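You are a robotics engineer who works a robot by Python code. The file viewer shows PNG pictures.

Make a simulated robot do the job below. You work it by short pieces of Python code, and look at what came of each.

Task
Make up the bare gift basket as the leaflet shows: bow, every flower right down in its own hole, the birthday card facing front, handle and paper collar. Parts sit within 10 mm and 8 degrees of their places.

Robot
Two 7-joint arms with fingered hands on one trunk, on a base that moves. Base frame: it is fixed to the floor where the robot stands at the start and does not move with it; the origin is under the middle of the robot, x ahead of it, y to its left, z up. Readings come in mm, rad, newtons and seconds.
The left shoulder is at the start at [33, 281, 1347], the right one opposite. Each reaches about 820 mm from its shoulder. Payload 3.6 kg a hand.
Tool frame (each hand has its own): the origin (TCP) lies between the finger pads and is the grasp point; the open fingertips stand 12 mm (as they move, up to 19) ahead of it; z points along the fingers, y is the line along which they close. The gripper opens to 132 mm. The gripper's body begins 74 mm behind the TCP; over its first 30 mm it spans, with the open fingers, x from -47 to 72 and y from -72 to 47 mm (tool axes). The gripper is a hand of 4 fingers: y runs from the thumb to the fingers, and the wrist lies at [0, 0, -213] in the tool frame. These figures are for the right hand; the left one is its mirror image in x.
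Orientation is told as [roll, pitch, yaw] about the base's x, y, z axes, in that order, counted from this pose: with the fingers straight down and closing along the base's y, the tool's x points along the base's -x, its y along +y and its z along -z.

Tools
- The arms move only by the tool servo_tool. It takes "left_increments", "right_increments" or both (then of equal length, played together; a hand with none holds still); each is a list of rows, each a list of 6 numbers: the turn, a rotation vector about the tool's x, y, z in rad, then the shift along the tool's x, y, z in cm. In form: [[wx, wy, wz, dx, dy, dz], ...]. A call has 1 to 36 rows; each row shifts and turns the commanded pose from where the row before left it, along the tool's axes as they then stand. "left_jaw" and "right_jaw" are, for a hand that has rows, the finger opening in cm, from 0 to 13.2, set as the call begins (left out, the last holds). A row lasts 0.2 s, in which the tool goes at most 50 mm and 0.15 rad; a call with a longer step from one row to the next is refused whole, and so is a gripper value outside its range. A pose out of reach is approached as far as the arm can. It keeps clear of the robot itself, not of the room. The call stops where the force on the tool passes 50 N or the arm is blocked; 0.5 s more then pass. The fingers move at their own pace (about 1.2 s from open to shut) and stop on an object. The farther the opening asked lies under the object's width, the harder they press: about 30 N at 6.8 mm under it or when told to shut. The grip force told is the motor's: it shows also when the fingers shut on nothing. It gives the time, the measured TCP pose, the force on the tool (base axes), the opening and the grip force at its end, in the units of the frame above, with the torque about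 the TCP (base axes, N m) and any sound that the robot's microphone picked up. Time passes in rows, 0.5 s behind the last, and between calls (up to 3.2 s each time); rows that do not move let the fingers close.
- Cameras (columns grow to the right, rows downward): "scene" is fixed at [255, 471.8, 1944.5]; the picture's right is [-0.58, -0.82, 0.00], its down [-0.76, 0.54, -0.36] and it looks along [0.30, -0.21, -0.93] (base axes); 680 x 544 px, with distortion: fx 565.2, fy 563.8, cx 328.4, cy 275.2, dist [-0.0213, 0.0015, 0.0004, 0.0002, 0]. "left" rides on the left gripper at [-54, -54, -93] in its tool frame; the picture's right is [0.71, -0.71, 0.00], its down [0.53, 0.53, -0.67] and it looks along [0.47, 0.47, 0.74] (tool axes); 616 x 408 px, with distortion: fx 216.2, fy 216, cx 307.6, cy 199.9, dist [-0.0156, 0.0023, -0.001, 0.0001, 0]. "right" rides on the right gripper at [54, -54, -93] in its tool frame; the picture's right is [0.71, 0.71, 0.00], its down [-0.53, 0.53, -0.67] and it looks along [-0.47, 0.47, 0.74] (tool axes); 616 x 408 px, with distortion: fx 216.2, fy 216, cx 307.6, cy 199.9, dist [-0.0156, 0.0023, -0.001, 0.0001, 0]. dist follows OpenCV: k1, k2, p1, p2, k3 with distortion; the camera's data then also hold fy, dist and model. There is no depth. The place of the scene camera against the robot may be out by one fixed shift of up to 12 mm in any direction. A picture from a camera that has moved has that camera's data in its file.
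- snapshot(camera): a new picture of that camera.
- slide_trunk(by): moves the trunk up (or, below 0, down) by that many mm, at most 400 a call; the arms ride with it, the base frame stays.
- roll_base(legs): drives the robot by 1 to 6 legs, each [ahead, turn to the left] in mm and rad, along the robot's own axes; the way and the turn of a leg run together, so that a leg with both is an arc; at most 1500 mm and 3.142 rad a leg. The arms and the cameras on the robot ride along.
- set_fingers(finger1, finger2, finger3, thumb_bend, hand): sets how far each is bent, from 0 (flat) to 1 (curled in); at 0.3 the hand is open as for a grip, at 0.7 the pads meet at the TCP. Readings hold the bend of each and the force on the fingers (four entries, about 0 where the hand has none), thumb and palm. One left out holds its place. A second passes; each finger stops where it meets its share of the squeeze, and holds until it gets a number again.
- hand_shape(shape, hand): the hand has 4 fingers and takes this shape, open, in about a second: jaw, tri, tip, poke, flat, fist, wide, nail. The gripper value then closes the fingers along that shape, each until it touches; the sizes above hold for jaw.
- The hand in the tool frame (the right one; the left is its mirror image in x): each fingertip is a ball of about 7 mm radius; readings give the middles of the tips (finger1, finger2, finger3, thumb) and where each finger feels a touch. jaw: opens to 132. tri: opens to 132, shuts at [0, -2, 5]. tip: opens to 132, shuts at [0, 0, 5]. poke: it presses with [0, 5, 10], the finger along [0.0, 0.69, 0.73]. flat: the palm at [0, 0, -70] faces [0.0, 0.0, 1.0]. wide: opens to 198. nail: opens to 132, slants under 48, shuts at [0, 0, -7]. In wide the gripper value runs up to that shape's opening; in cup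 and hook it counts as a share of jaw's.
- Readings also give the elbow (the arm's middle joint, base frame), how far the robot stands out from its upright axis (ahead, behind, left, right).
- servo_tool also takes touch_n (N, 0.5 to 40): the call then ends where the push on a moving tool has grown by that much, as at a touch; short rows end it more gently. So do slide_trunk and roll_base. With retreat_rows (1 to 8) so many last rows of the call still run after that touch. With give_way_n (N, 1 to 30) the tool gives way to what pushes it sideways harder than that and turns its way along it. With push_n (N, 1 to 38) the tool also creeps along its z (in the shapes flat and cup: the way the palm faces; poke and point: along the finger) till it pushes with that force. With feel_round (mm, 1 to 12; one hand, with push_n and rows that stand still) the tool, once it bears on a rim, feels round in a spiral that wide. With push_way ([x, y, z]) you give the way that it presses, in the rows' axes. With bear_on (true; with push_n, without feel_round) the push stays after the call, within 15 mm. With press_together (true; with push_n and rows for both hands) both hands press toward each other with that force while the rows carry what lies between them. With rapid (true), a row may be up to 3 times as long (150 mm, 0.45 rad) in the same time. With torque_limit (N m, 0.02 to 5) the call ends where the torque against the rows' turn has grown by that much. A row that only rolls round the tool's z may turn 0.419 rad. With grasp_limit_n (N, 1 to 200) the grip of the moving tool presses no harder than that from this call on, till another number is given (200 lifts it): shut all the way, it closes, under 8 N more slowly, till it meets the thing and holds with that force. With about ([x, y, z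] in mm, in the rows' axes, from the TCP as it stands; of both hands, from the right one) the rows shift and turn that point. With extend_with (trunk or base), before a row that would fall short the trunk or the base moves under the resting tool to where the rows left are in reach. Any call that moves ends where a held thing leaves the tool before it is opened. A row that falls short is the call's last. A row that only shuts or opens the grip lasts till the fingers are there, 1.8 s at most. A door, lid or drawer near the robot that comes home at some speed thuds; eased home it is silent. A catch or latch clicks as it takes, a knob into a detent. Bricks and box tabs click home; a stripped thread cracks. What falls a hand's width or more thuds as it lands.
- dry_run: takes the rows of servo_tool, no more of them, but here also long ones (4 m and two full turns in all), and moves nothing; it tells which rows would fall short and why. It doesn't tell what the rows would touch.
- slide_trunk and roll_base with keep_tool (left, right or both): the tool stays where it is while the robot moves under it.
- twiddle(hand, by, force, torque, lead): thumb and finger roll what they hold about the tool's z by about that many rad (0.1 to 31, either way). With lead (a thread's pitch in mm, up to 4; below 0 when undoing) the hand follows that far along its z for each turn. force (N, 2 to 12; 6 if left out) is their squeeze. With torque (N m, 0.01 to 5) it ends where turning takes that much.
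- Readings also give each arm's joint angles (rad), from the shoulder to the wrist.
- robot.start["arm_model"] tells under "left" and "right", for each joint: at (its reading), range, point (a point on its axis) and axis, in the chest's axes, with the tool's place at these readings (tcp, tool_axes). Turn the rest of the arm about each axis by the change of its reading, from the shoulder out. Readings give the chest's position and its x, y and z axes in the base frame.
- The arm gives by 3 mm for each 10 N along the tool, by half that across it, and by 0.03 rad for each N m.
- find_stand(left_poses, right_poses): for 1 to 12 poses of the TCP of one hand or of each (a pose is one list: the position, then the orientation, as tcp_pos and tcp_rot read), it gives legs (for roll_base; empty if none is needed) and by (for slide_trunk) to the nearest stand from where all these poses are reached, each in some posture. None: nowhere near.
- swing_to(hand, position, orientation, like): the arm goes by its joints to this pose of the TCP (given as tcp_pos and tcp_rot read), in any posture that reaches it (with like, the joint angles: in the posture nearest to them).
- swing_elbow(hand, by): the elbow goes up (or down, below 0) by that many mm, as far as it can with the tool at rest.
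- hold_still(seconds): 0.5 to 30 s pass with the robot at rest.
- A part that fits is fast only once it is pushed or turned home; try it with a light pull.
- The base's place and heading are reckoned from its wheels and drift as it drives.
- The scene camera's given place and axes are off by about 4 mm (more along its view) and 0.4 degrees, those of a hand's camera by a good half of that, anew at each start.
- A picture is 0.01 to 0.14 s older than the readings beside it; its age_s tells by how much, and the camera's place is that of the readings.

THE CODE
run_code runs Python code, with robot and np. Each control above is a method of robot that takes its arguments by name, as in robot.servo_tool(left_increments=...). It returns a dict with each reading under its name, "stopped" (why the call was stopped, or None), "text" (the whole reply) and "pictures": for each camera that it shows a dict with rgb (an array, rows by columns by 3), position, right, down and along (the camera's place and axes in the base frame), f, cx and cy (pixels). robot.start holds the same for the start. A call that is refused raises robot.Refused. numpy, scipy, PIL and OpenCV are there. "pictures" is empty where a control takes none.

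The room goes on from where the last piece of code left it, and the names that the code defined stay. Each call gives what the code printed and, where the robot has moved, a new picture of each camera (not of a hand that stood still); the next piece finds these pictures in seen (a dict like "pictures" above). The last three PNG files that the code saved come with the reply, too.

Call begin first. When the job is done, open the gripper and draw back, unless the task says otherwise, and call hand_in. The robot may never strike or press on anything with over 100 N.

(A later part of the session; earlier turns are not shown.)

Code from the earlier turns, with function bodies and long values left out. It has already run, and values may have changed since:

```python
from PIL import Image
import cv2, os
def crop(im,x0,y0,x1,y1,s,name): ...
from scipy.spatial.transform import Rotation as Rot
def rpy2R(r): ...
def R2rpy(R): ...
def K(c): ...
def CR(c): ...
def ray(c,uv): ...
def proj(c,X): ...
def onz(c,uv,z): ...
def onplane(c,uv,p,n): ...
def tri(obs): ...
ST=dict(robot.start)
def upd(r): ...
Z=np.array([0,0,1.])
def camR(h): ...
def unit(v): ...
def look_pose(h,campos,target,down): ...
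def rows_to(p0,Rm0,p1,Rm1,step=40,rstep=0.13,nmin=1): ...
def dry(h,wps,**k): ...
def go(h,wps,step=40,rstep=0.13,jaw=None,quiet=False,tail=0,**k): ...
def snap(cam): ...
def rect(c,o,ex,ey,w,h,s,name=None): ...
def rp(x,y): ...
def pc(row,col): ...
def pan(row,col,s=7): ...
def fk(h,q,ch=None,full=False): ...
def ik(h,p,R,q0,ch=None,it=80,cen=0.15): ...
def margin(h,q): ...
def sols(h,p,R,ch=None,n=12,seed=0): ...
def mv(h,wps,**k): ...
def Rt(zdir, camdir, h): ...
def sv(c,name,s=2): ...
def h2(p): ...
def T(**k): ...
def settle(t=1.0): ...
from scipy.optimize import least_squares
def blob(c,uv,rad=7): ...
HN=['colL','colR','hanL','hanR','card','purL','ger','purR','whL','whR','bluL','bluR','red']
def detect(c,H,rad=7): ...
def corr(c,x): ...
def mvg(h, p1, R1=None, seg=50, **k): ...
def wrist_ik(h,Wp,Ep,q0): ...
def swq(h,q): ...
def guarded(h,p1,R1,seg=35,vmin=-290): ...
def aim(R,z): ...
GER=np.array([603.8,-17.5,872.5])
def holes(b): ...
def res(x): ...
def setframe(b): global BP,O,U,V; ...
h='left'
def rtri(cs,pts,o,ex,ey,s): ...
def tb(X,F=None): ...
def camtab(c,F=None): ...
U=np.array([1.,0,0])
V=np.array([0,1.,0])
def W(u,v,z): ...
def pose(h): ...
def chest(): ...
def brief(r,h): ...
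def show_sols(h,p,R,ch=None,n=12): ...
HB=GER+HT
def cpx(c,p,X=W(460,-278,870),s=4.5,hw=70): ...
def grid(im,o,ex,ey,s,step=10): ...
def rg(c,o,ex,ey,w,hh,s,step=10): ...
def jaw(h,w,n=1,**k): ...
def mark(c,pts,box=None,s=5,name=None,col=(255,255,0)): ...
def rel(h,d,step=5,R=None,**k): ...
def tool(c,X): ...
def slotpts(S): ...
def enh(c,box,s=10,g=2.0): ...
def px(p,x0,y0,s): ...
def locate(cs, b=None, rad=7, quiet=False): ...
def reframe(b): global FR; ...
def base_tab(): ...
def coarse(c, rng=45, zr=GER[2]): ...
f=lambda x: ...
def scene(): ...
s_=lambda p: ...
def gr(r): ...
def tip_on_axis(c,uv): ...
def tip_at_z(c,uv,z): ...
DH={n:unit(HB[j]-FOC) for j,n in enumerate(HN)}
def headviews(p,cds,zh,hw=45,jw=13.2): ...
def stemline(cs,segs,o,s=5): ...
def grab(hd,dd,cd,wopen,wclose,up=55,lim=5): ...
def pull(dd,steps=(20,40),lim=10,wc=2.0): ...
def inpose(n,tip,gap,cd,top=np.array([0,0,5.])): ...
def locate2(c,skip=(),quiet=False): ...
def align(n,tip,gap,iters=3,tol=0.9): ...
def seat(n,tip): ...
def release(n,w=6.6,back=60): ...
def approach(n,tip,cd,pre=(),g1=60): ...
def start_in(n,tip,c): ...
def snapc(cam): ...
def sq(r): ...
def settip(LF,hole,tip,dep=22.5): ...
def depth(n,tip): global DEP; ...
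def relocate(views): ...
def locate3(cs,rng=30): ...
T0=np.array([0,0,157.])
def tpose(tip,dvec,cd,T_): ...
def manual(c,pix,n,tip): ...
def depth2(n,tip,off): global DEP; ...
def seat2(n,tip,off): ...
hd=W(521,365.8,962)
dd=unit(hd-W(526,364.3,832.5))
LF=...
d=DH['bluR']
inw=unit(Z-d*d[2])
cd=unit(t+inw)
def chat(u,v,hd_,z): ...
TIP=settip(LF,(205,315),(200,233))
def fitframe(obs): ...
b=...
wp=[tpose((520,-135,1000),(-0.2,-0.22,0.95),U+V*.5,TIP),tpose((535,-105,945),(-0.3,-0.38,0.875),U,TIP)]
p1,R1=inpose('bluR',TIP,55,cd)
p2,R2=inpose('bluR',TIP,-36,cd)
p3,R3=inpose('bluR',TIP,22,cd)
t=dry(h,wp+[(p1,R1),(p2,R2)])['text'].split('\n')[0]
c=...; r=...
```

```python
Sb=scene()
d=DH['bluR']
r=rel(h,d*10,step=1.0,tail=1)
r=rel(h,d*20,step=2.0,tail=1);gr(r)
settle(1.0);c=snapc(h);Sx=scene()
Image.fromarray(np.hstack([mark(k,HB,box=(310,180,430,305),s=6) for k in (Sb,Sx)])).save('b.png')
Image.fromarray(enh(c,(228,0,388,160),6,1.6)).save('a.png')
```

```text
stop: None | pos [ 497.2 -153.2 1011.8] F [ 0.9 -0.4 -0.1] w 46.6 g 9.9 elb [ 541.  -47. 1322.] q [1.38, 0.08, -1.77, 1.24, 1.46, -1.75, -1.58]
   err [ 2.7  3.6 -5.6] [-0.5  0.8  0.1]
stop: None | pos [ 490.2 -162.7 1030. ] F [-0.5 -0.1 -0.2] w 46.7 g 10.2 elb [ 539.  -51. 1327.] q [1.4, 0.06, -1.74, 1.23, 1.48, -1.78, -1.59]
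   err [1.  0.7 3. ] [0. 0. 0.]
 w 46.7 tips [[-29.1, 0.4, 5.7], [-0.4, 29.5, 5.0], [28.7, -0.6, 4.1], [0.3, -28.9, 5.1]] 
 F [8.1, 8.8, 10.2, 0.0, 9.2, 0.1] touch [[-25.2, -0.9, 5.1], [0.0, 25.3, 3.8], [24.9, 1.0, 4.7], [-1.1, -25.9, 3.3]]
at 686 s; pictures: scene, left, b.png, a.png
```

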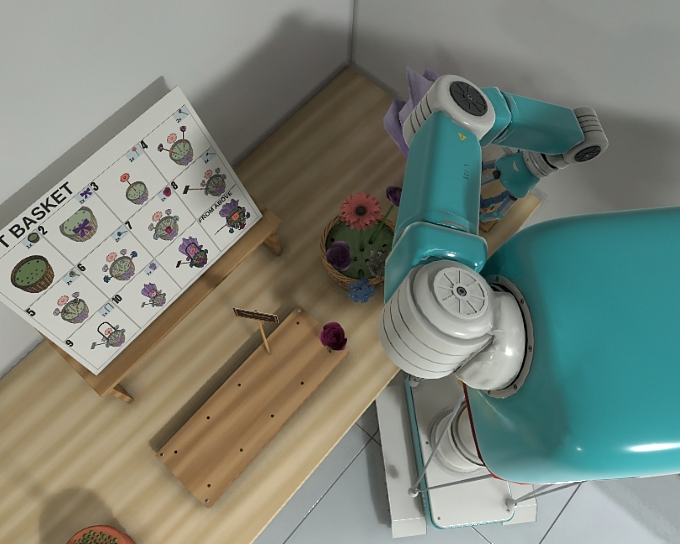

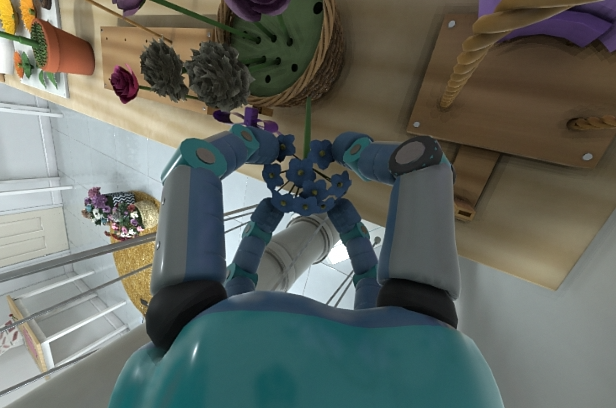

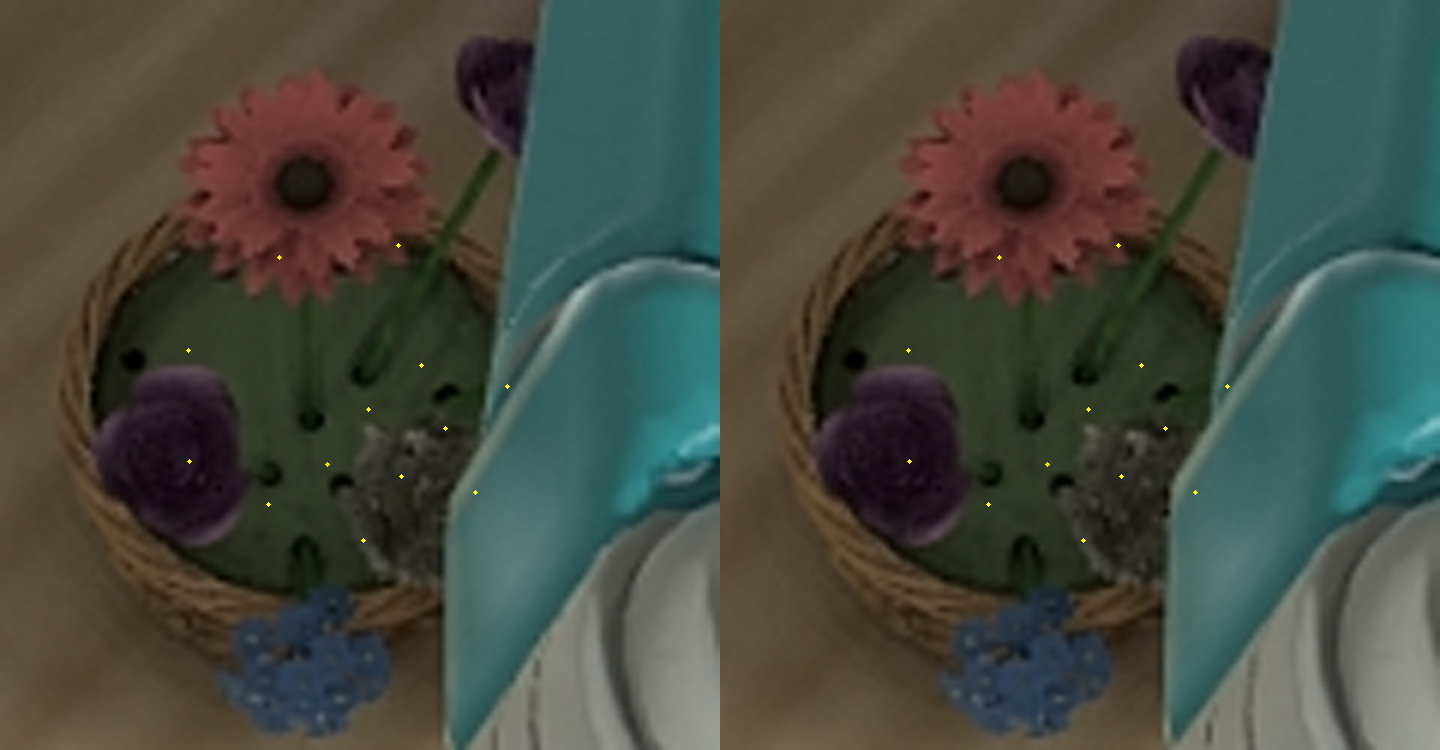

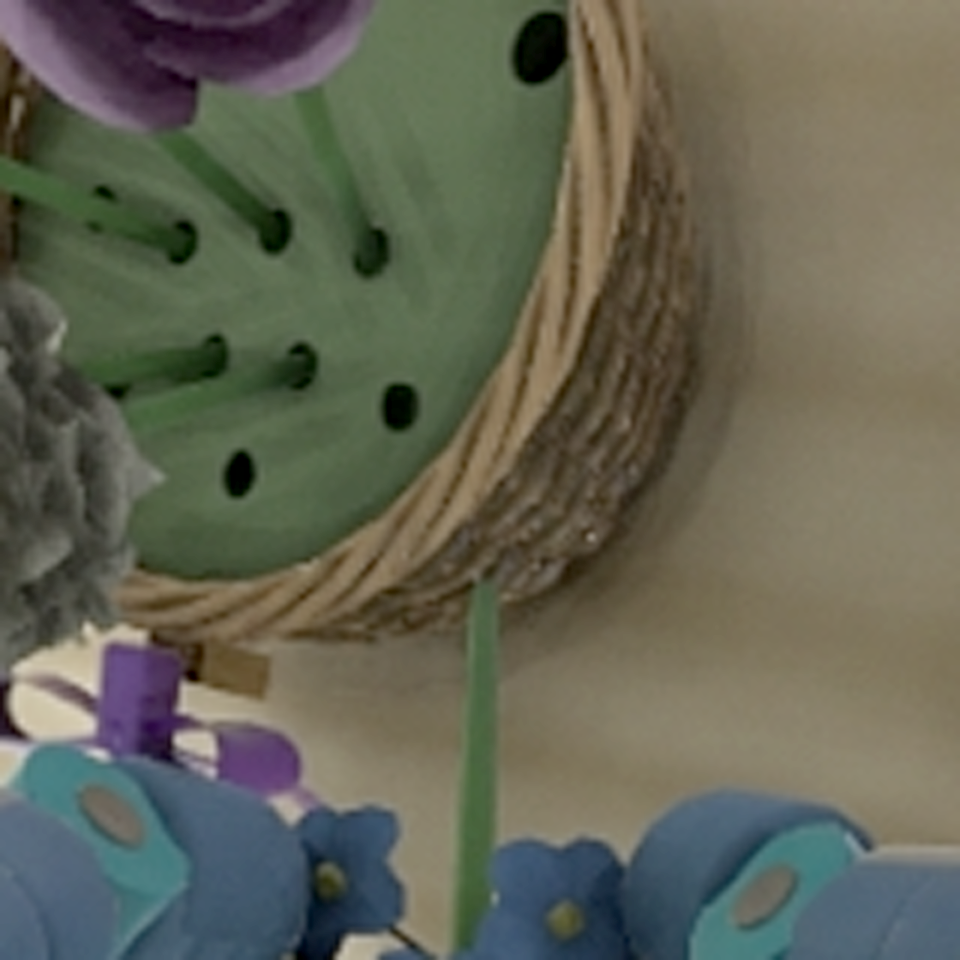

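```python
def fitb(obs,b0=None,zs=2.0):
    f=lambda x: np.concatenate([(proj(c,holes(x)[HN.index(k)])[0]-p)/0.4 for c,k,p in obs]+[[(x[2]-GER[2])/zs]])
    s=least_squares(f,np.r_[GER,0] if b0 is None else b0,x_scale='jac');print('basket',s.x[:3]-GER,'yaw %.2f'%np.degrees(s.x[3]),'res',np.abs(s.fun).max().round(1),np.abs(s.fun).mean().round(1));return s.x
bs=fitb([(Sx,k,px((p[0]-720,p[1]),310,180,6)) for k,p in dict(colL=(854,358),ger=(1031,419),purL=(989,473),purR=(1085,374),bluL=(1025,549),whL=(1063,485)).items()],zs=0.1)
bh=fitb([(c,k,px(p,228,0,6)) for k,p in dict(hanR=(541,48),purR=(371,252),ger=(273,232),purL=(180,242),whL=(213,356),whR=(301,366),bluR=(399,406),red=(239,473)).items()],zs=10)
print('handle hole',proj(c,W(579.5,-214,832.5)),onz(c,(444,106),832.5))
T_=c['tp']+c['tR']@TIP;print('tip',T_,proj(c,T_),px((485,597),228,0,6))
th=np.linspace(0,2*np.pi,120);Rz=Rot.from_euler('z',bh[3]).as_matrix()
ring=lambda r_,z: bh[:3]+np.c_[r_*np.cos(th),r_*np.sin(th),np.full(120,z)]
im=mark(c,np.vstack([ring(79,14)]),box=(228,0,388,160),s=6,name='a.png')
```

```text
basket [12.3 15.7 -0. ] yaw -0.52 res 0.7 0.2
basket [14.4 21.1 -1. ] yaw 0.35 res 0.9 0.3
handle hole [[443.  105.1]] [ 578.7 -215.3  832.5]
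tip [551.4 -84.2 907.6] [[307.6  97.9]] (308.4166666666667, 99.08333333333333)
at 686 s; pictures: a.png
```

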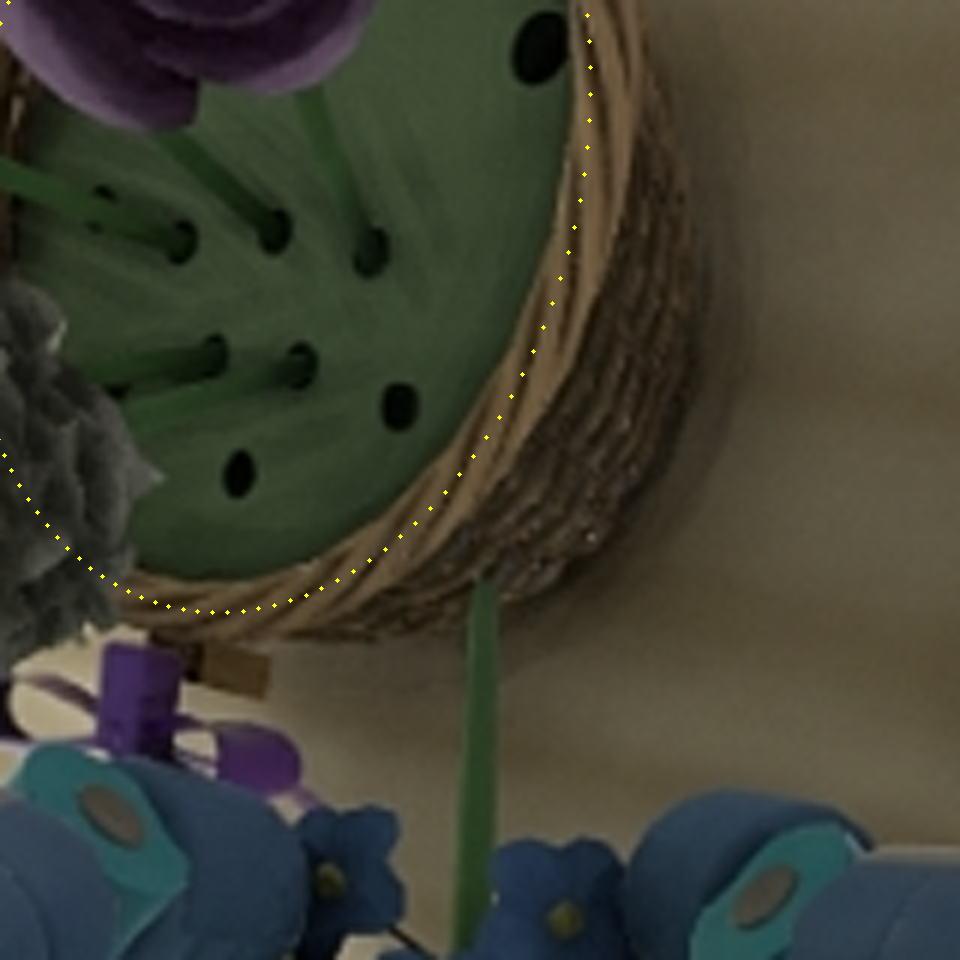

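```python
HB0=HB.copy();BPOSE=np.r_[bh[:2],GER[2],np.radians(0.0)];HB=holes(BPOSE)
DH0=dict(DH)
def steeper(n,deg):
    d=DH0[n];ax=unit(np.cross(d,Z));DH[n]=Rot.from_rotvec(ax*np.radians(deg)).apply(d)
steeper('bluR',2.5)
TIP=tip_at_z(c,px((485,597),228,0,6),155.8);print(TIP)
d=DH['bluR'];inw=unit(Z-d*d[2])
r=rel(h,Z*22,step=6,touch_n=3)
p1,R1=inpose('bluR',TIP,45,cd);p2,R2=inpose('bluR',TIP,14,cd)
r=mv(h,[(p1+inw*14,R1)],step=6,touch_n=2.5)
if not r['stopped']: r=mv(h,[(p2+inw*6,R2)],step=4,touch_n=2.5)
settle(0.7);c=snapc(h);Image.fromarray(enh(c,(248,40,368,160),8,1.6)).save('a.png');print(((proj(c,HB)-[248,40])*8+3.5)[[5,6,7,8,9,11,12]].round().tolist())
```

```text
[ -0.3  -1.8 155.8]
stop: None | pos [ 489.3 -162.5 1050.8] F [ 0.2  0.1 -0.6] w 46.7 g 9.9 elb [ 543.  -54. 1352.] q [1.48, 0.08, -1.76, 1.28, 1.56, -1.77, -1.57]
   err [-1.   0.2 -1.1] [0. 0. 0.]
stop: None | pos [ 520.3 -124.1 1040.6] F [ 0.5  0.4 -0.5] w 47.0 g 10.0 elb [ 581.  -26. 1359.] q [1.45, 0.23, -1.81, 1.46, 1.53, -1.7, -1.52]
   err [ 1.8 -0.1  1.1] [ 0.4 -0.1 -0.1]
stop: None | pos [ 526.3 -114.5 1009. ] F [ 0.2 -0.  -0.9] w 46.8 g 10.3 elb [ 583.  -18. 1338.] q [1.4, 0.23, -1.84, 1.44, 1.48, -1.65, -1.53]
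   err [-0.1 -0.5 -1.1] [0.1 0.3 0. ]
[[176.0, 197.0], [319.0, 193.0], [464.0, 234.0], [223.0, 365.0], [356.0, 388.0], [506.0, 458.0], [262.0, 537.0]]
at 693 s; pictures: scene, left, a.png
```

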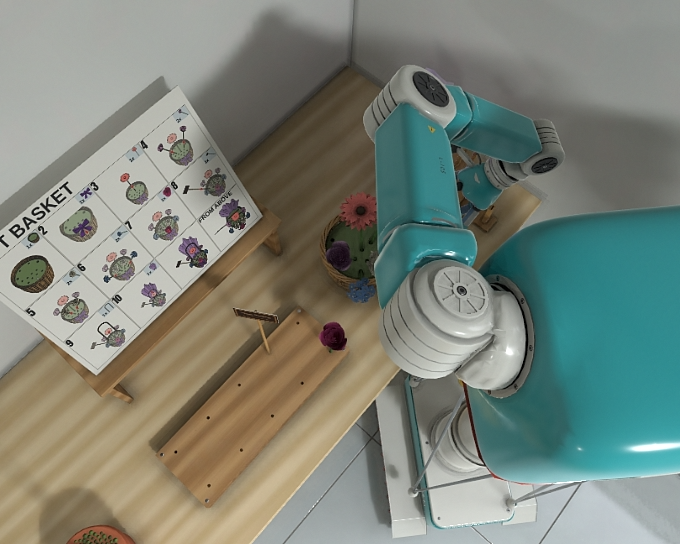

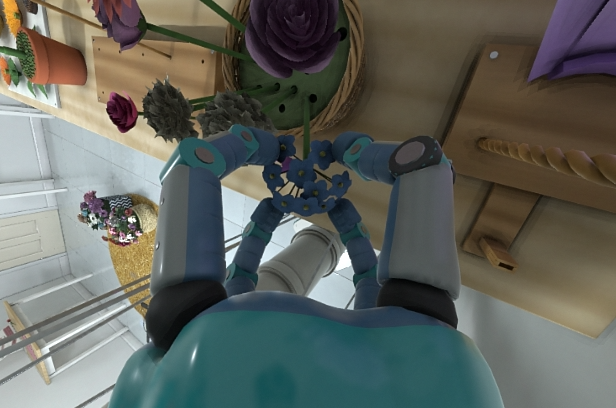

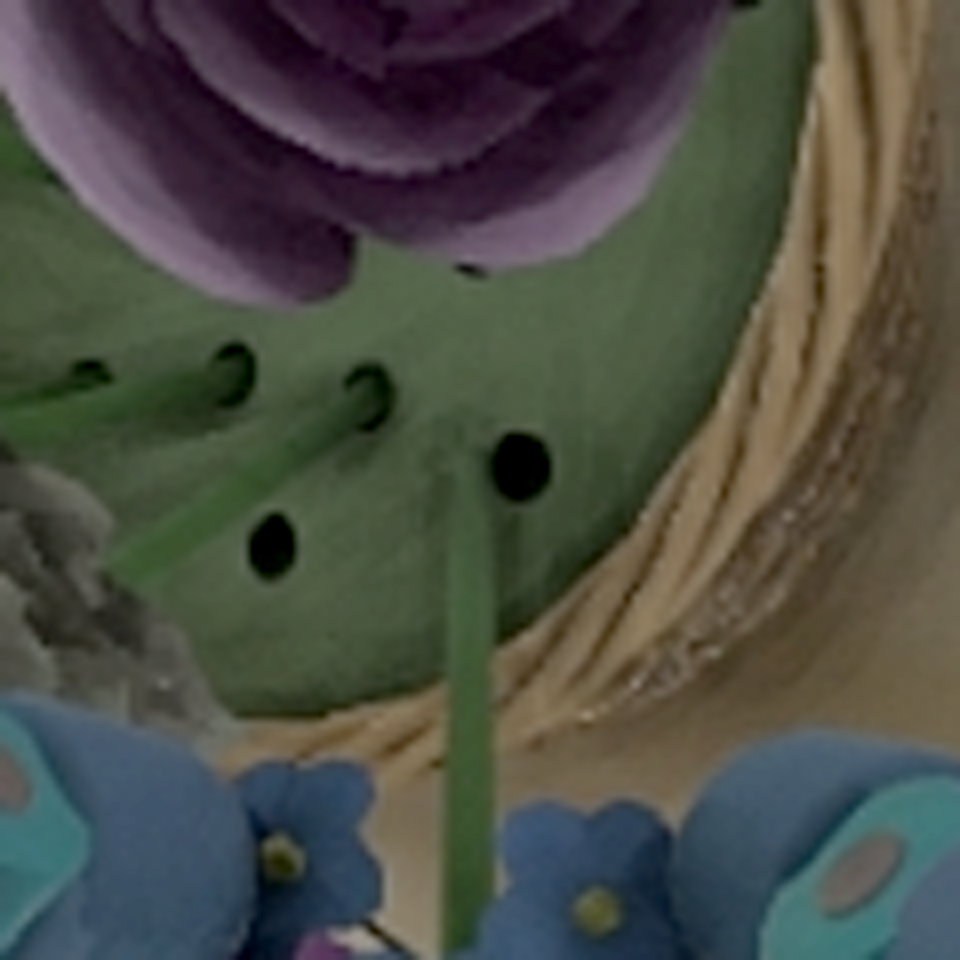

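```python
def stemview(c,box,s=14):
    x0,y0,x1,y1=box;im=cv2.resize(c['rgb'][y0:y1,x0:x1].astype(np.float32),None,fx=s,fy=s,interpolation=cv2.INTER_CUBIC)
    g=im[...,1];lo,hi=np.percentile(g,[12,92]);a=np.clip((im-lo*.8)/(hi-lo*.8),0,1)*255
    ch=(im[...,1]-0.5*(im[...,0]+im[...,2]))/(im.sum(2)+30);lo,hi=np.percentile(ch,[15,99]);b=np.clip((ch-lo)/(hi-lo),0,1)*255
    return np.hstack([a,np.repeat(b[...,None],3,2)]).astype(np.uint8)
def avgsnap(n=6):
    cs=[snapc(h) for i in range(n)];c=dict(cs[-1]);c['rgb']=np.mean([k['rgb'].astype(float) for k in cs],0).round().astype(np.uint8);return c
c=avgsnap();Image.fromarray(stemview(c,(288,80,328,130))).save('a.png');gr(ST)
```

```text
w 47.1 tips [[-28.5, -0.8, 4.7], [-0.4, 29.5, 5.0], [28.7, -0.6, 4.1], [0.3, -28.9, 5.1]] 
 F [8.8, 8.2, 8.7, 0.0, 8.6, 0.0] touch [[-23.5, -1.5, 3.5], [1.6, 25.5, 3.5], [24.9, 1.3, 2.8], [-0.5, -24.9, 3.0]]
at 693 s; pictures: a.png
```

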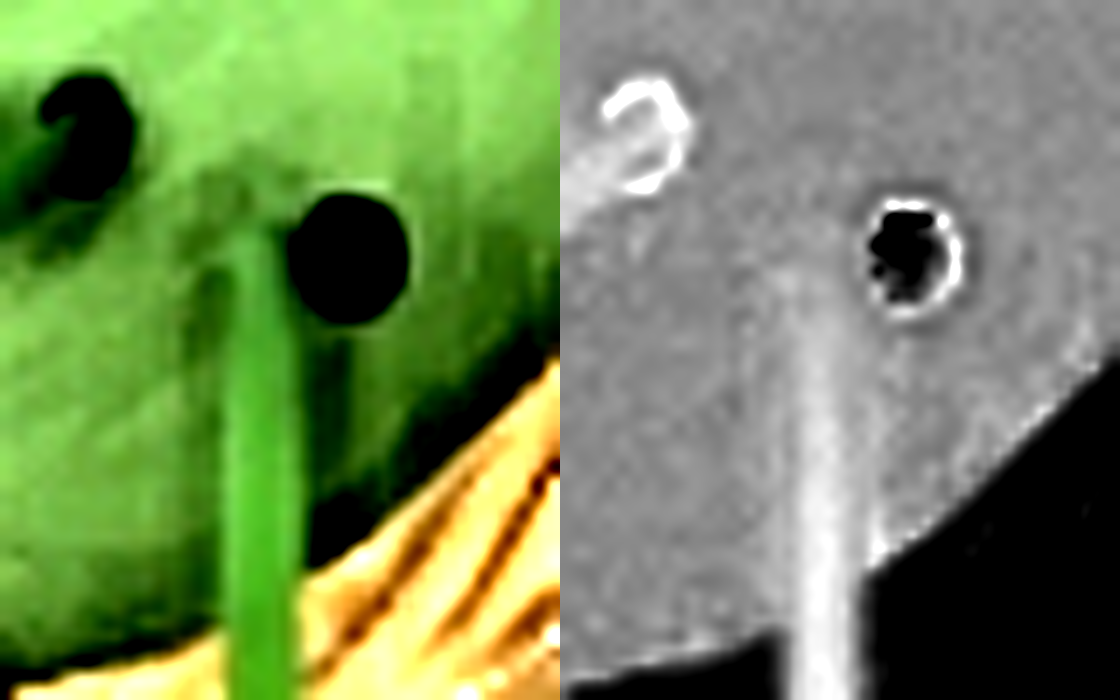

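```python
TIP=tip_at_z(c,px((257,255),288,80,14),153.5);print(TIP)
pix={k:px(p,248,40,8) for k,p in dict(red=(272,546),bluR=(521,467),whL=(233,375),whR=(370,398)).items()}
lat,gap,off=manual(c,pix,'bluR',TIP)
r=rel(h,lat*0.9-d*(gap-6),step=2,touch_n=2.5)
settle(0.7);c=avgsnap(4);Image.fromarray(stemview(c,(288,80,328,130))).save('a.png')
q_=blob(c,proj(c,HB[12]+off)[0],5);print(q_,proj(c,HB[12]+off),proj(c,HB[11]+off))
```

```text
[ -3.7  -1.3 153.5]
off [-1.  -2.7  0.3] res 0.5 lateral [-3.1 -6.4 -5.4] gap 15.7
stop: None | pos [ 526.5 -116.1  997.5] F [ 0.2 -0.6  0.4] w 47.2 g 10.0 elb [ 576.  -19. 1330.] q [1.37, 0.21, -1.86, 1.39, 1.46, -1.64, -1.55]
   err [-0.7 -0.7  0.9] [ 0.2 -0.2  0. ]
[274.4 106.7] [[275.1 107.8]] [[306.6  97.6]]
at 696 s; pictures: scene, left, a.png
```

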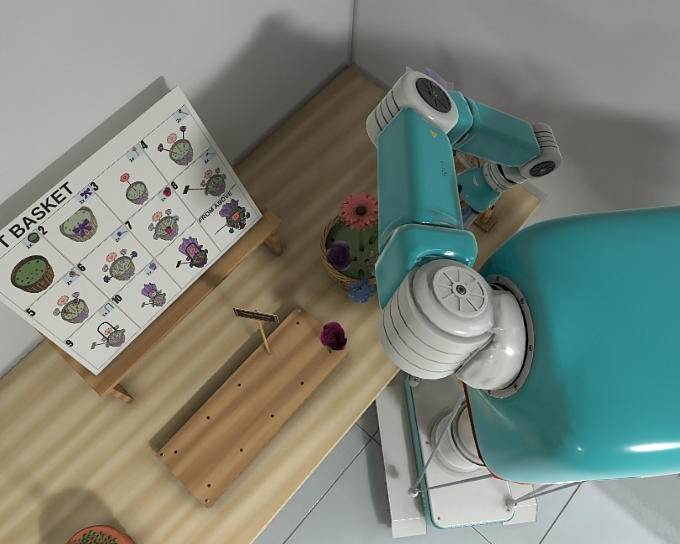

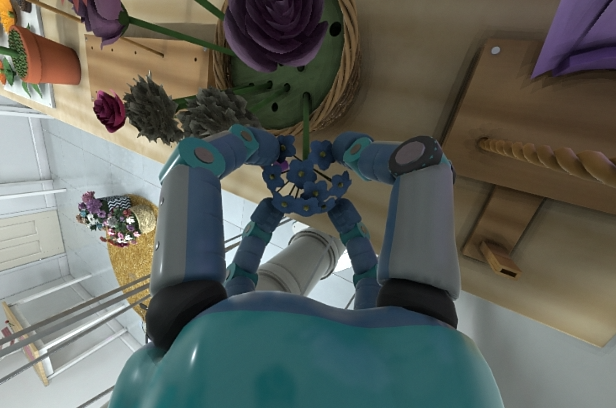

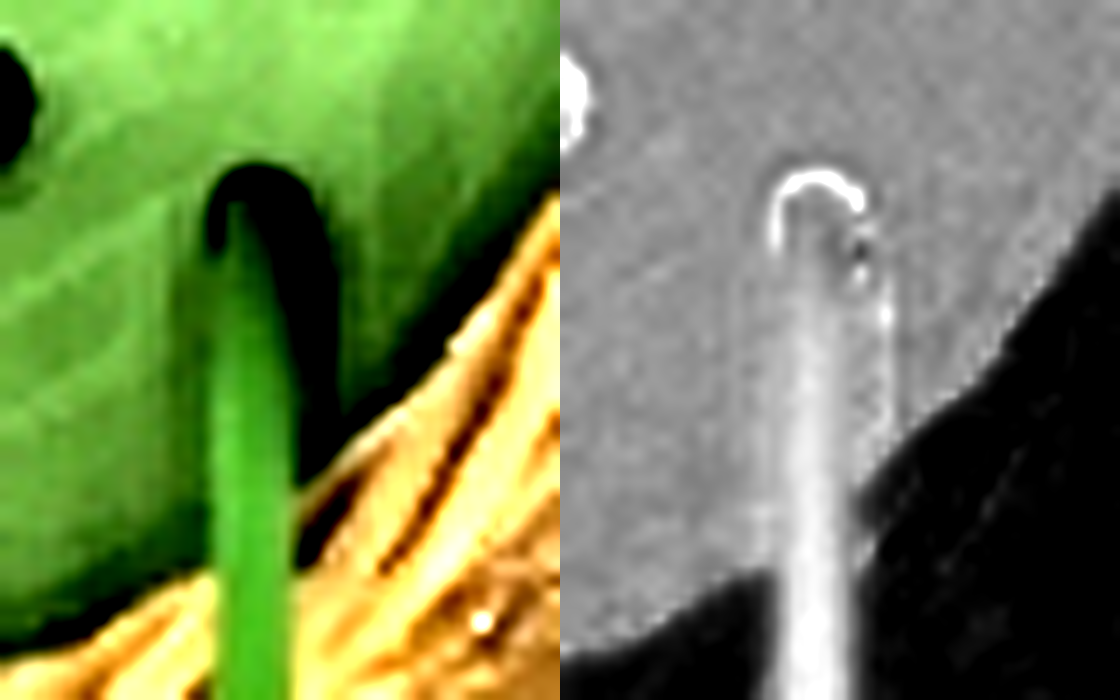

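```python
r=rel(h,-d*14,step=1.5,touch_n=2.5);depth2('bluR',TIP,off)
c=avgsnap(3);Image.fromarray(np.hstack([stemview(c,(288,80,328,130))[:,:560],enh(c,(288,80,328,130),14,2)])).save('a.png')
```

```text
stop: None | pos [ 531.1 -108.2  984.1] F [ 1.3  0.4 -0.4] w 47.2 g 9.8 elb [ 579.  -17. 1323.] q [1.35, 0.22, -1.87, 1.4, 1.44, -1.62, -1.55]
   err [-0.5  1.  -2.4] [ 0.1  0.1 -0.1]
  depth 10.7 lat [-0.7  2.1  0.9]
at 698 s; pictures: scene, left, a.png
```

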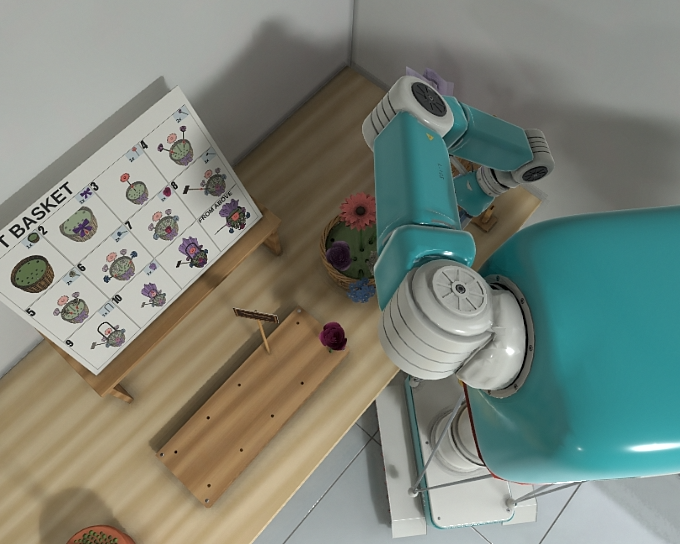

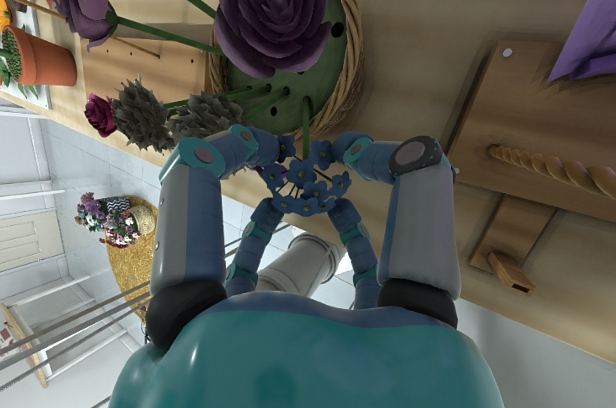

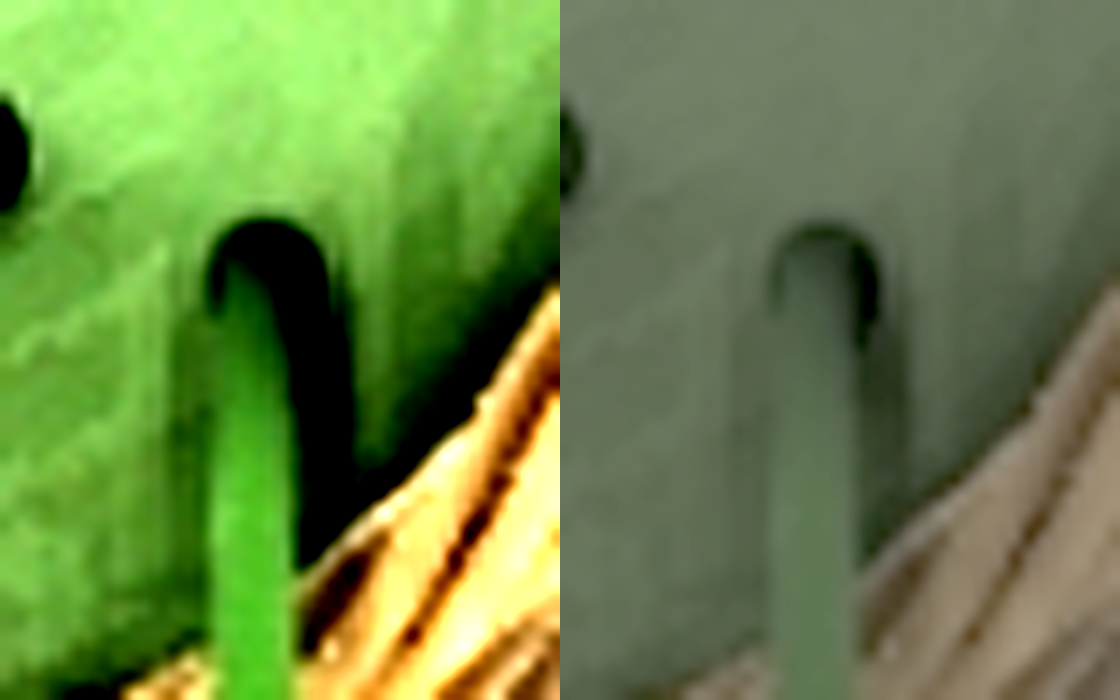

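```python
r=rel(h,-inw*4-d*3,step=1.5,touch_n=2.5);DH['bluR']=DH0['bluR'];d=DH['bluR']
r=rel(h,-d*32,step=2,touch_n=3.5);depth2('bluR',TIP,off)
r=rel(h,-d*7,step=1.2,touch_n=5);depth2('bluR',TIP,off);gr(r)
```

```text
stop: None | pos [ 531.  -109.5  981.3] F [0.5 0.6 1. ] w 47.0 g 9.8 elb [ 575.  -19. 1324.] q [1.36, 0.2, -1.89, 1.38, 1.45, -1.6, -1.55]
   err [ 0.7 -0.3  2. ] [-0.1  0.  -0.1]
stop: stopped in row 14 (left hand): the force on the tool changed by as much as was asked; the commanded pose now lies on the row's line, as far along as the tool got | pos [538.8 -98.3 964.4] F [ 0.8 -0.8  2.4] w 47.0 g 9.9 elb [ 582.  -10. 1314.] q [1.32, 0.22, -1.92, 1.38, 1.42, -1.57, -1.56]
   err [-5.  -5.2  7.5] [-0. -0.  0.]
  depth 33.9 lat [-2.3 -0.7 -1.6]
stop: stopped in row 4 (left hand): the force on the tool changed by as much as was asked; the commanded pose now lies on the row's line, as far along as the tool got | pos [538.9 -98.5 964. ] F [ 1.1 -0.9  2.4] w 47.5 g 9.9 elb [ 582.  -13. 1313.] q [1.32, 0.22, -1.92, 1.38, 1.42, -1.57, -1.56]
   err [-2.7 -3.7  4.9] [0. 0. 0.]
  depth 34.1 lat [-2.3 -0.9 -1.8]
 w 47.5 tips [[-29.2, 0.9, 4.3], [-0.4, 29.5, 5.0], [29.2, 0.1, 3.6], [0.3, -28.9, 5.1]] 
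 F [8.9, 8.7, 9.9, 0.1, 9.4, 0.1] touch [[-24.9, -1.0, 4.4], [1.7, 24.7, 3.3], [26.1, 0.5, 4.1], [-1.0, -25.0, 4.4]]
at 704 s; pictures: scene, left
```

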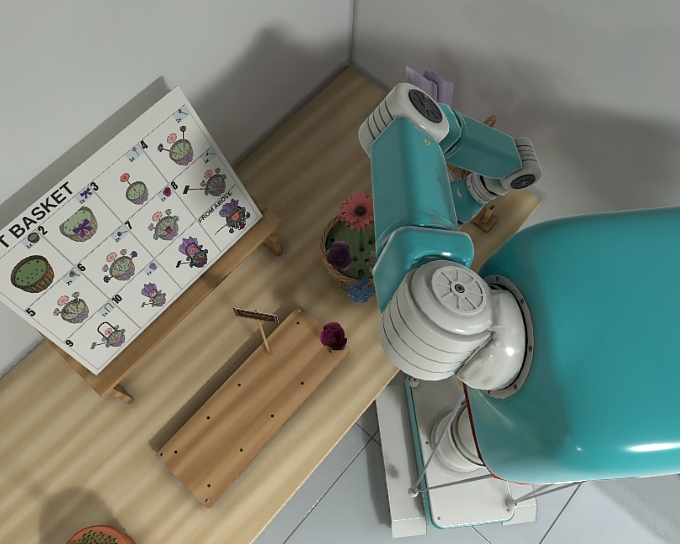

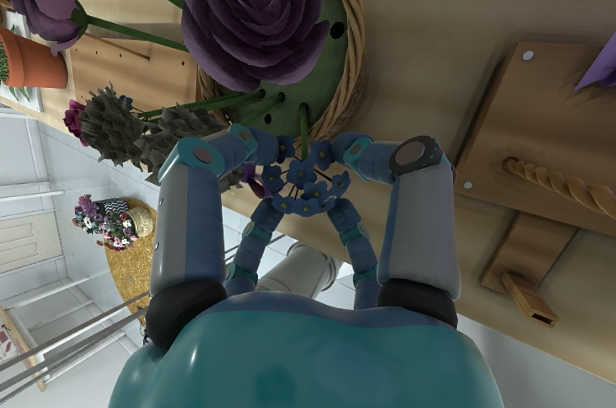

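```python
release('bluR',w=6.3)
r=mv(h,[(W(500,-120,1100),Rt(-Z+U*.2+V*.25,U+V*.3,h)),(W(520,-80,1170),Rt(-Z,U+V,h))])
r=upd(robot.roll_base(legs=[[-115,0],[0,0.30]]));brief(r,h);print(base_tab())
r=mv(h,[(W(500,200,1100),Rt(-Z,V,h))],jaw=13.2);settle();c1=snapc(h)
r=mv(h,[(W(520,190,1100),Rt(-Z,-U,h))]);settle();c2=snapc(h)
sv(c1,'a.png');sv(c2,'b.png')
```

```text
stop: None | pos [538.5 -98.1 964.3] F [ 0.2  0.2 -2.2] w 63.4 g 0.0 elb [ 580.   -7. 1312.] q [1.32, 0.22, -1.91, 1.38, 1.42, -1.57, -1.56]
stop: None | pos [ 514.4 -129.4 1009.9] F [-0.4  0.1  1. ] w 63.2 g 0.1 elb [ 570.  -29. 1337.] q [1.4, 0.18, -1.83, 1.39, 1.49, -1.66, -1.55]
   err [-0.2 -0.6 -0.1] [0. 0. 0.]
stop: None | pos [ 519.3  -79.8 1168.7] F [-0.1  0.   0.6] w 63.2 g 0.0 elb [ 683.  152. 1444.] q [1.48, 0.95, -1.45, 2.22, 1.54, -1.36, -0.84]
   err [-0.7  0.2 -1.3] [-0.3 -0.3  0.2]
stop: None | pos [ 447.5  102.9 1169.9] F [0.5 0.1 0.5] w 63.2 g 0.0 elb [ 529.  373. 1445.] q [1.48, 0.95, -1.45, 2.22, 1.54, -1.37, -0.84]
(array([71.4, 90.4]), np.float64(-23.777010522878687))
stop: None | pos [ 499.9  201.5 1099.5] F [0.5 0.9 0.1] w 131.6 g 0.0 elb [ 497.  474. 1417.] q [1.25, 1.23, -1.53, 2.21, 1.38, -1.23, -0.68]
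   err [-0.1  1.5 -0.5] [ 0.1 -0.  -0.2]
stop: None | pos [ 520.3  188.7 1099.2] F [-0.2  0.2  1. ] w 131.0 g 0.0 elb [ 504.  465. 1400.] q [1.19, 1.19, -1.43, 2.13, 1.39, -1.28, 0.85]
   err [ 0.3 -1.3 -0.8] [-0.2 -0.3  0.2]
at 720 s; pictures: scene, right, left, a.png, b.png
```

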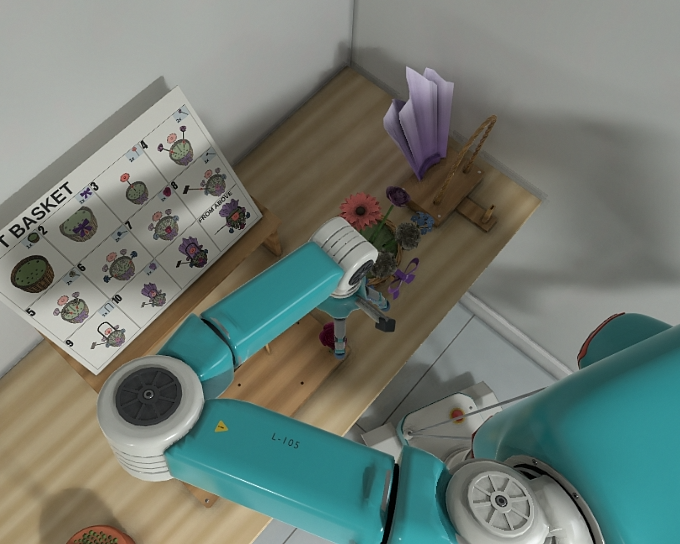

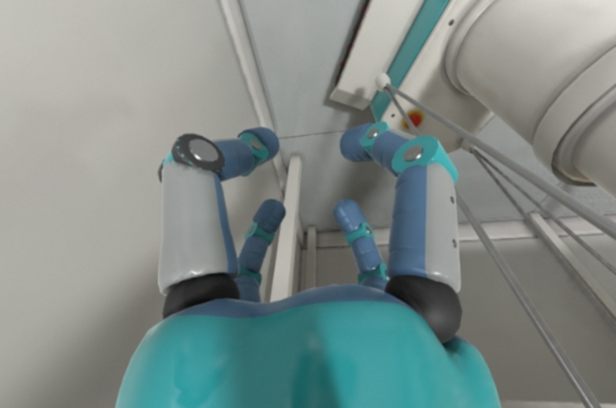

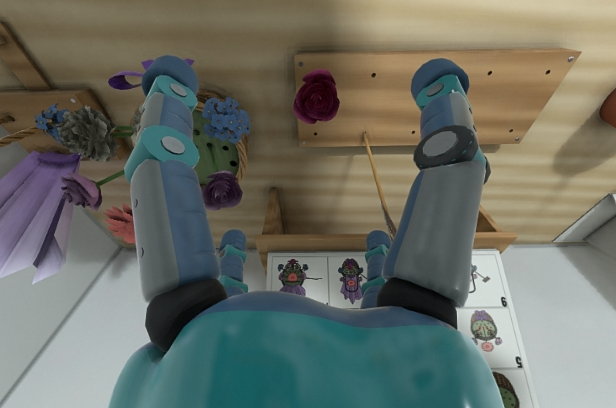

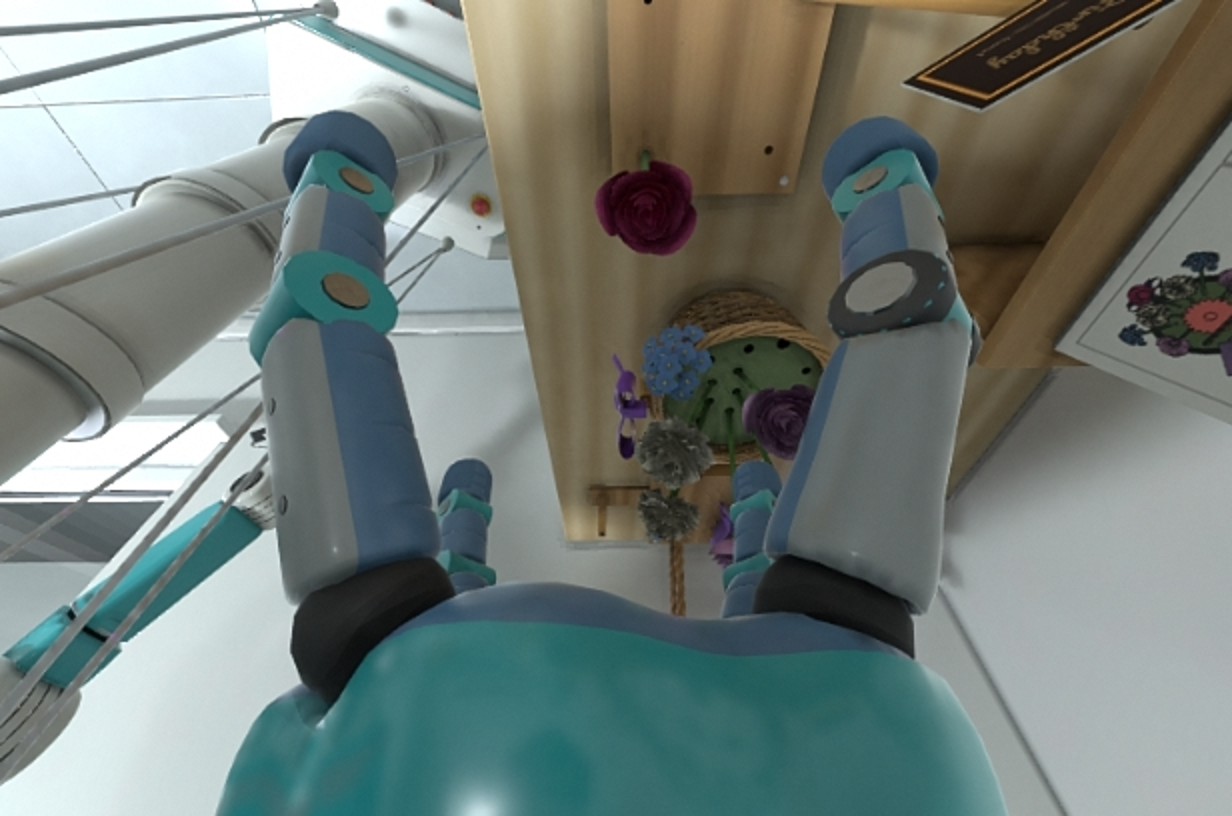

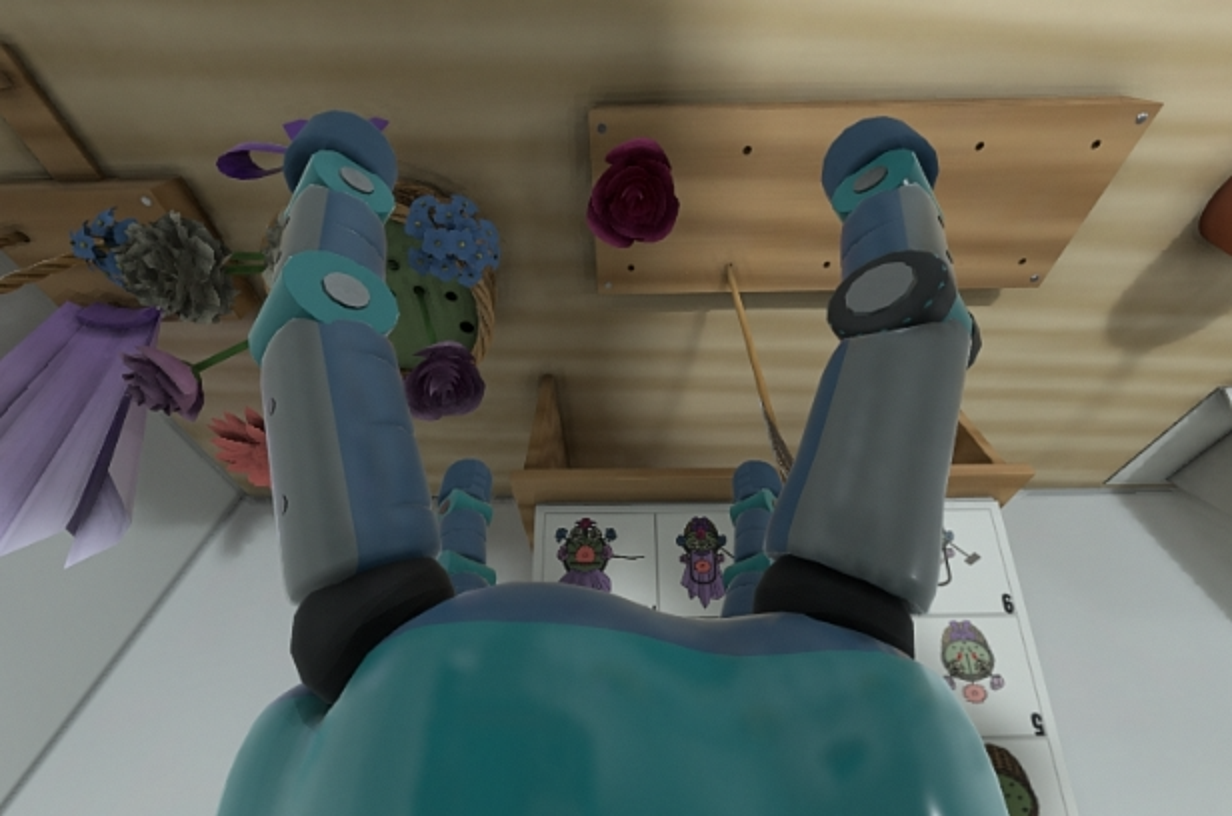

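```python
obs=[(c2,W(525.5,277.5,832.5),h2((747,150)),0.6),(c2,W(525.5,448.5,832.5),h2((980,146)),0.6),(c2,W(525.5,534.3,832.5),h2((1096,144)),0.8),
(c2,W(617.3,192.8,832.5),h2((631,268)),0.6),(c2,W(617.3,363,832.5),h2((826,265)),0.6),(c2,W(617.3,534.3,832.5),h2((1022,261)),0.8),(c1,W(617.3,192.8,832.5),h2((768,150)),0.6)]
for c,X,p,s in obs: print(X,onz(c,p,832.5))
sv(c1,'a.png');sv(c2,'b.png')
```

```text
[525.5 277.5 832.5] [518.9 287.3 832.5]
[525.5 448.5 832.5] [514.1 459.1 832.5]
[525.5 534.3 832.5] [511.6 544.7 832.5]
[617.3 192.8 832.5] [612.1 204.3 832.5]
[617.3 363.  832.5] [607.8 375.3 832.5]
[617.3 534.3 832.5] [602.1 546.8 832.5]
[617.3 192.8 832.5] [613.1 203.8 832.5]
at 720 s; pictures: a.png, b.png
```

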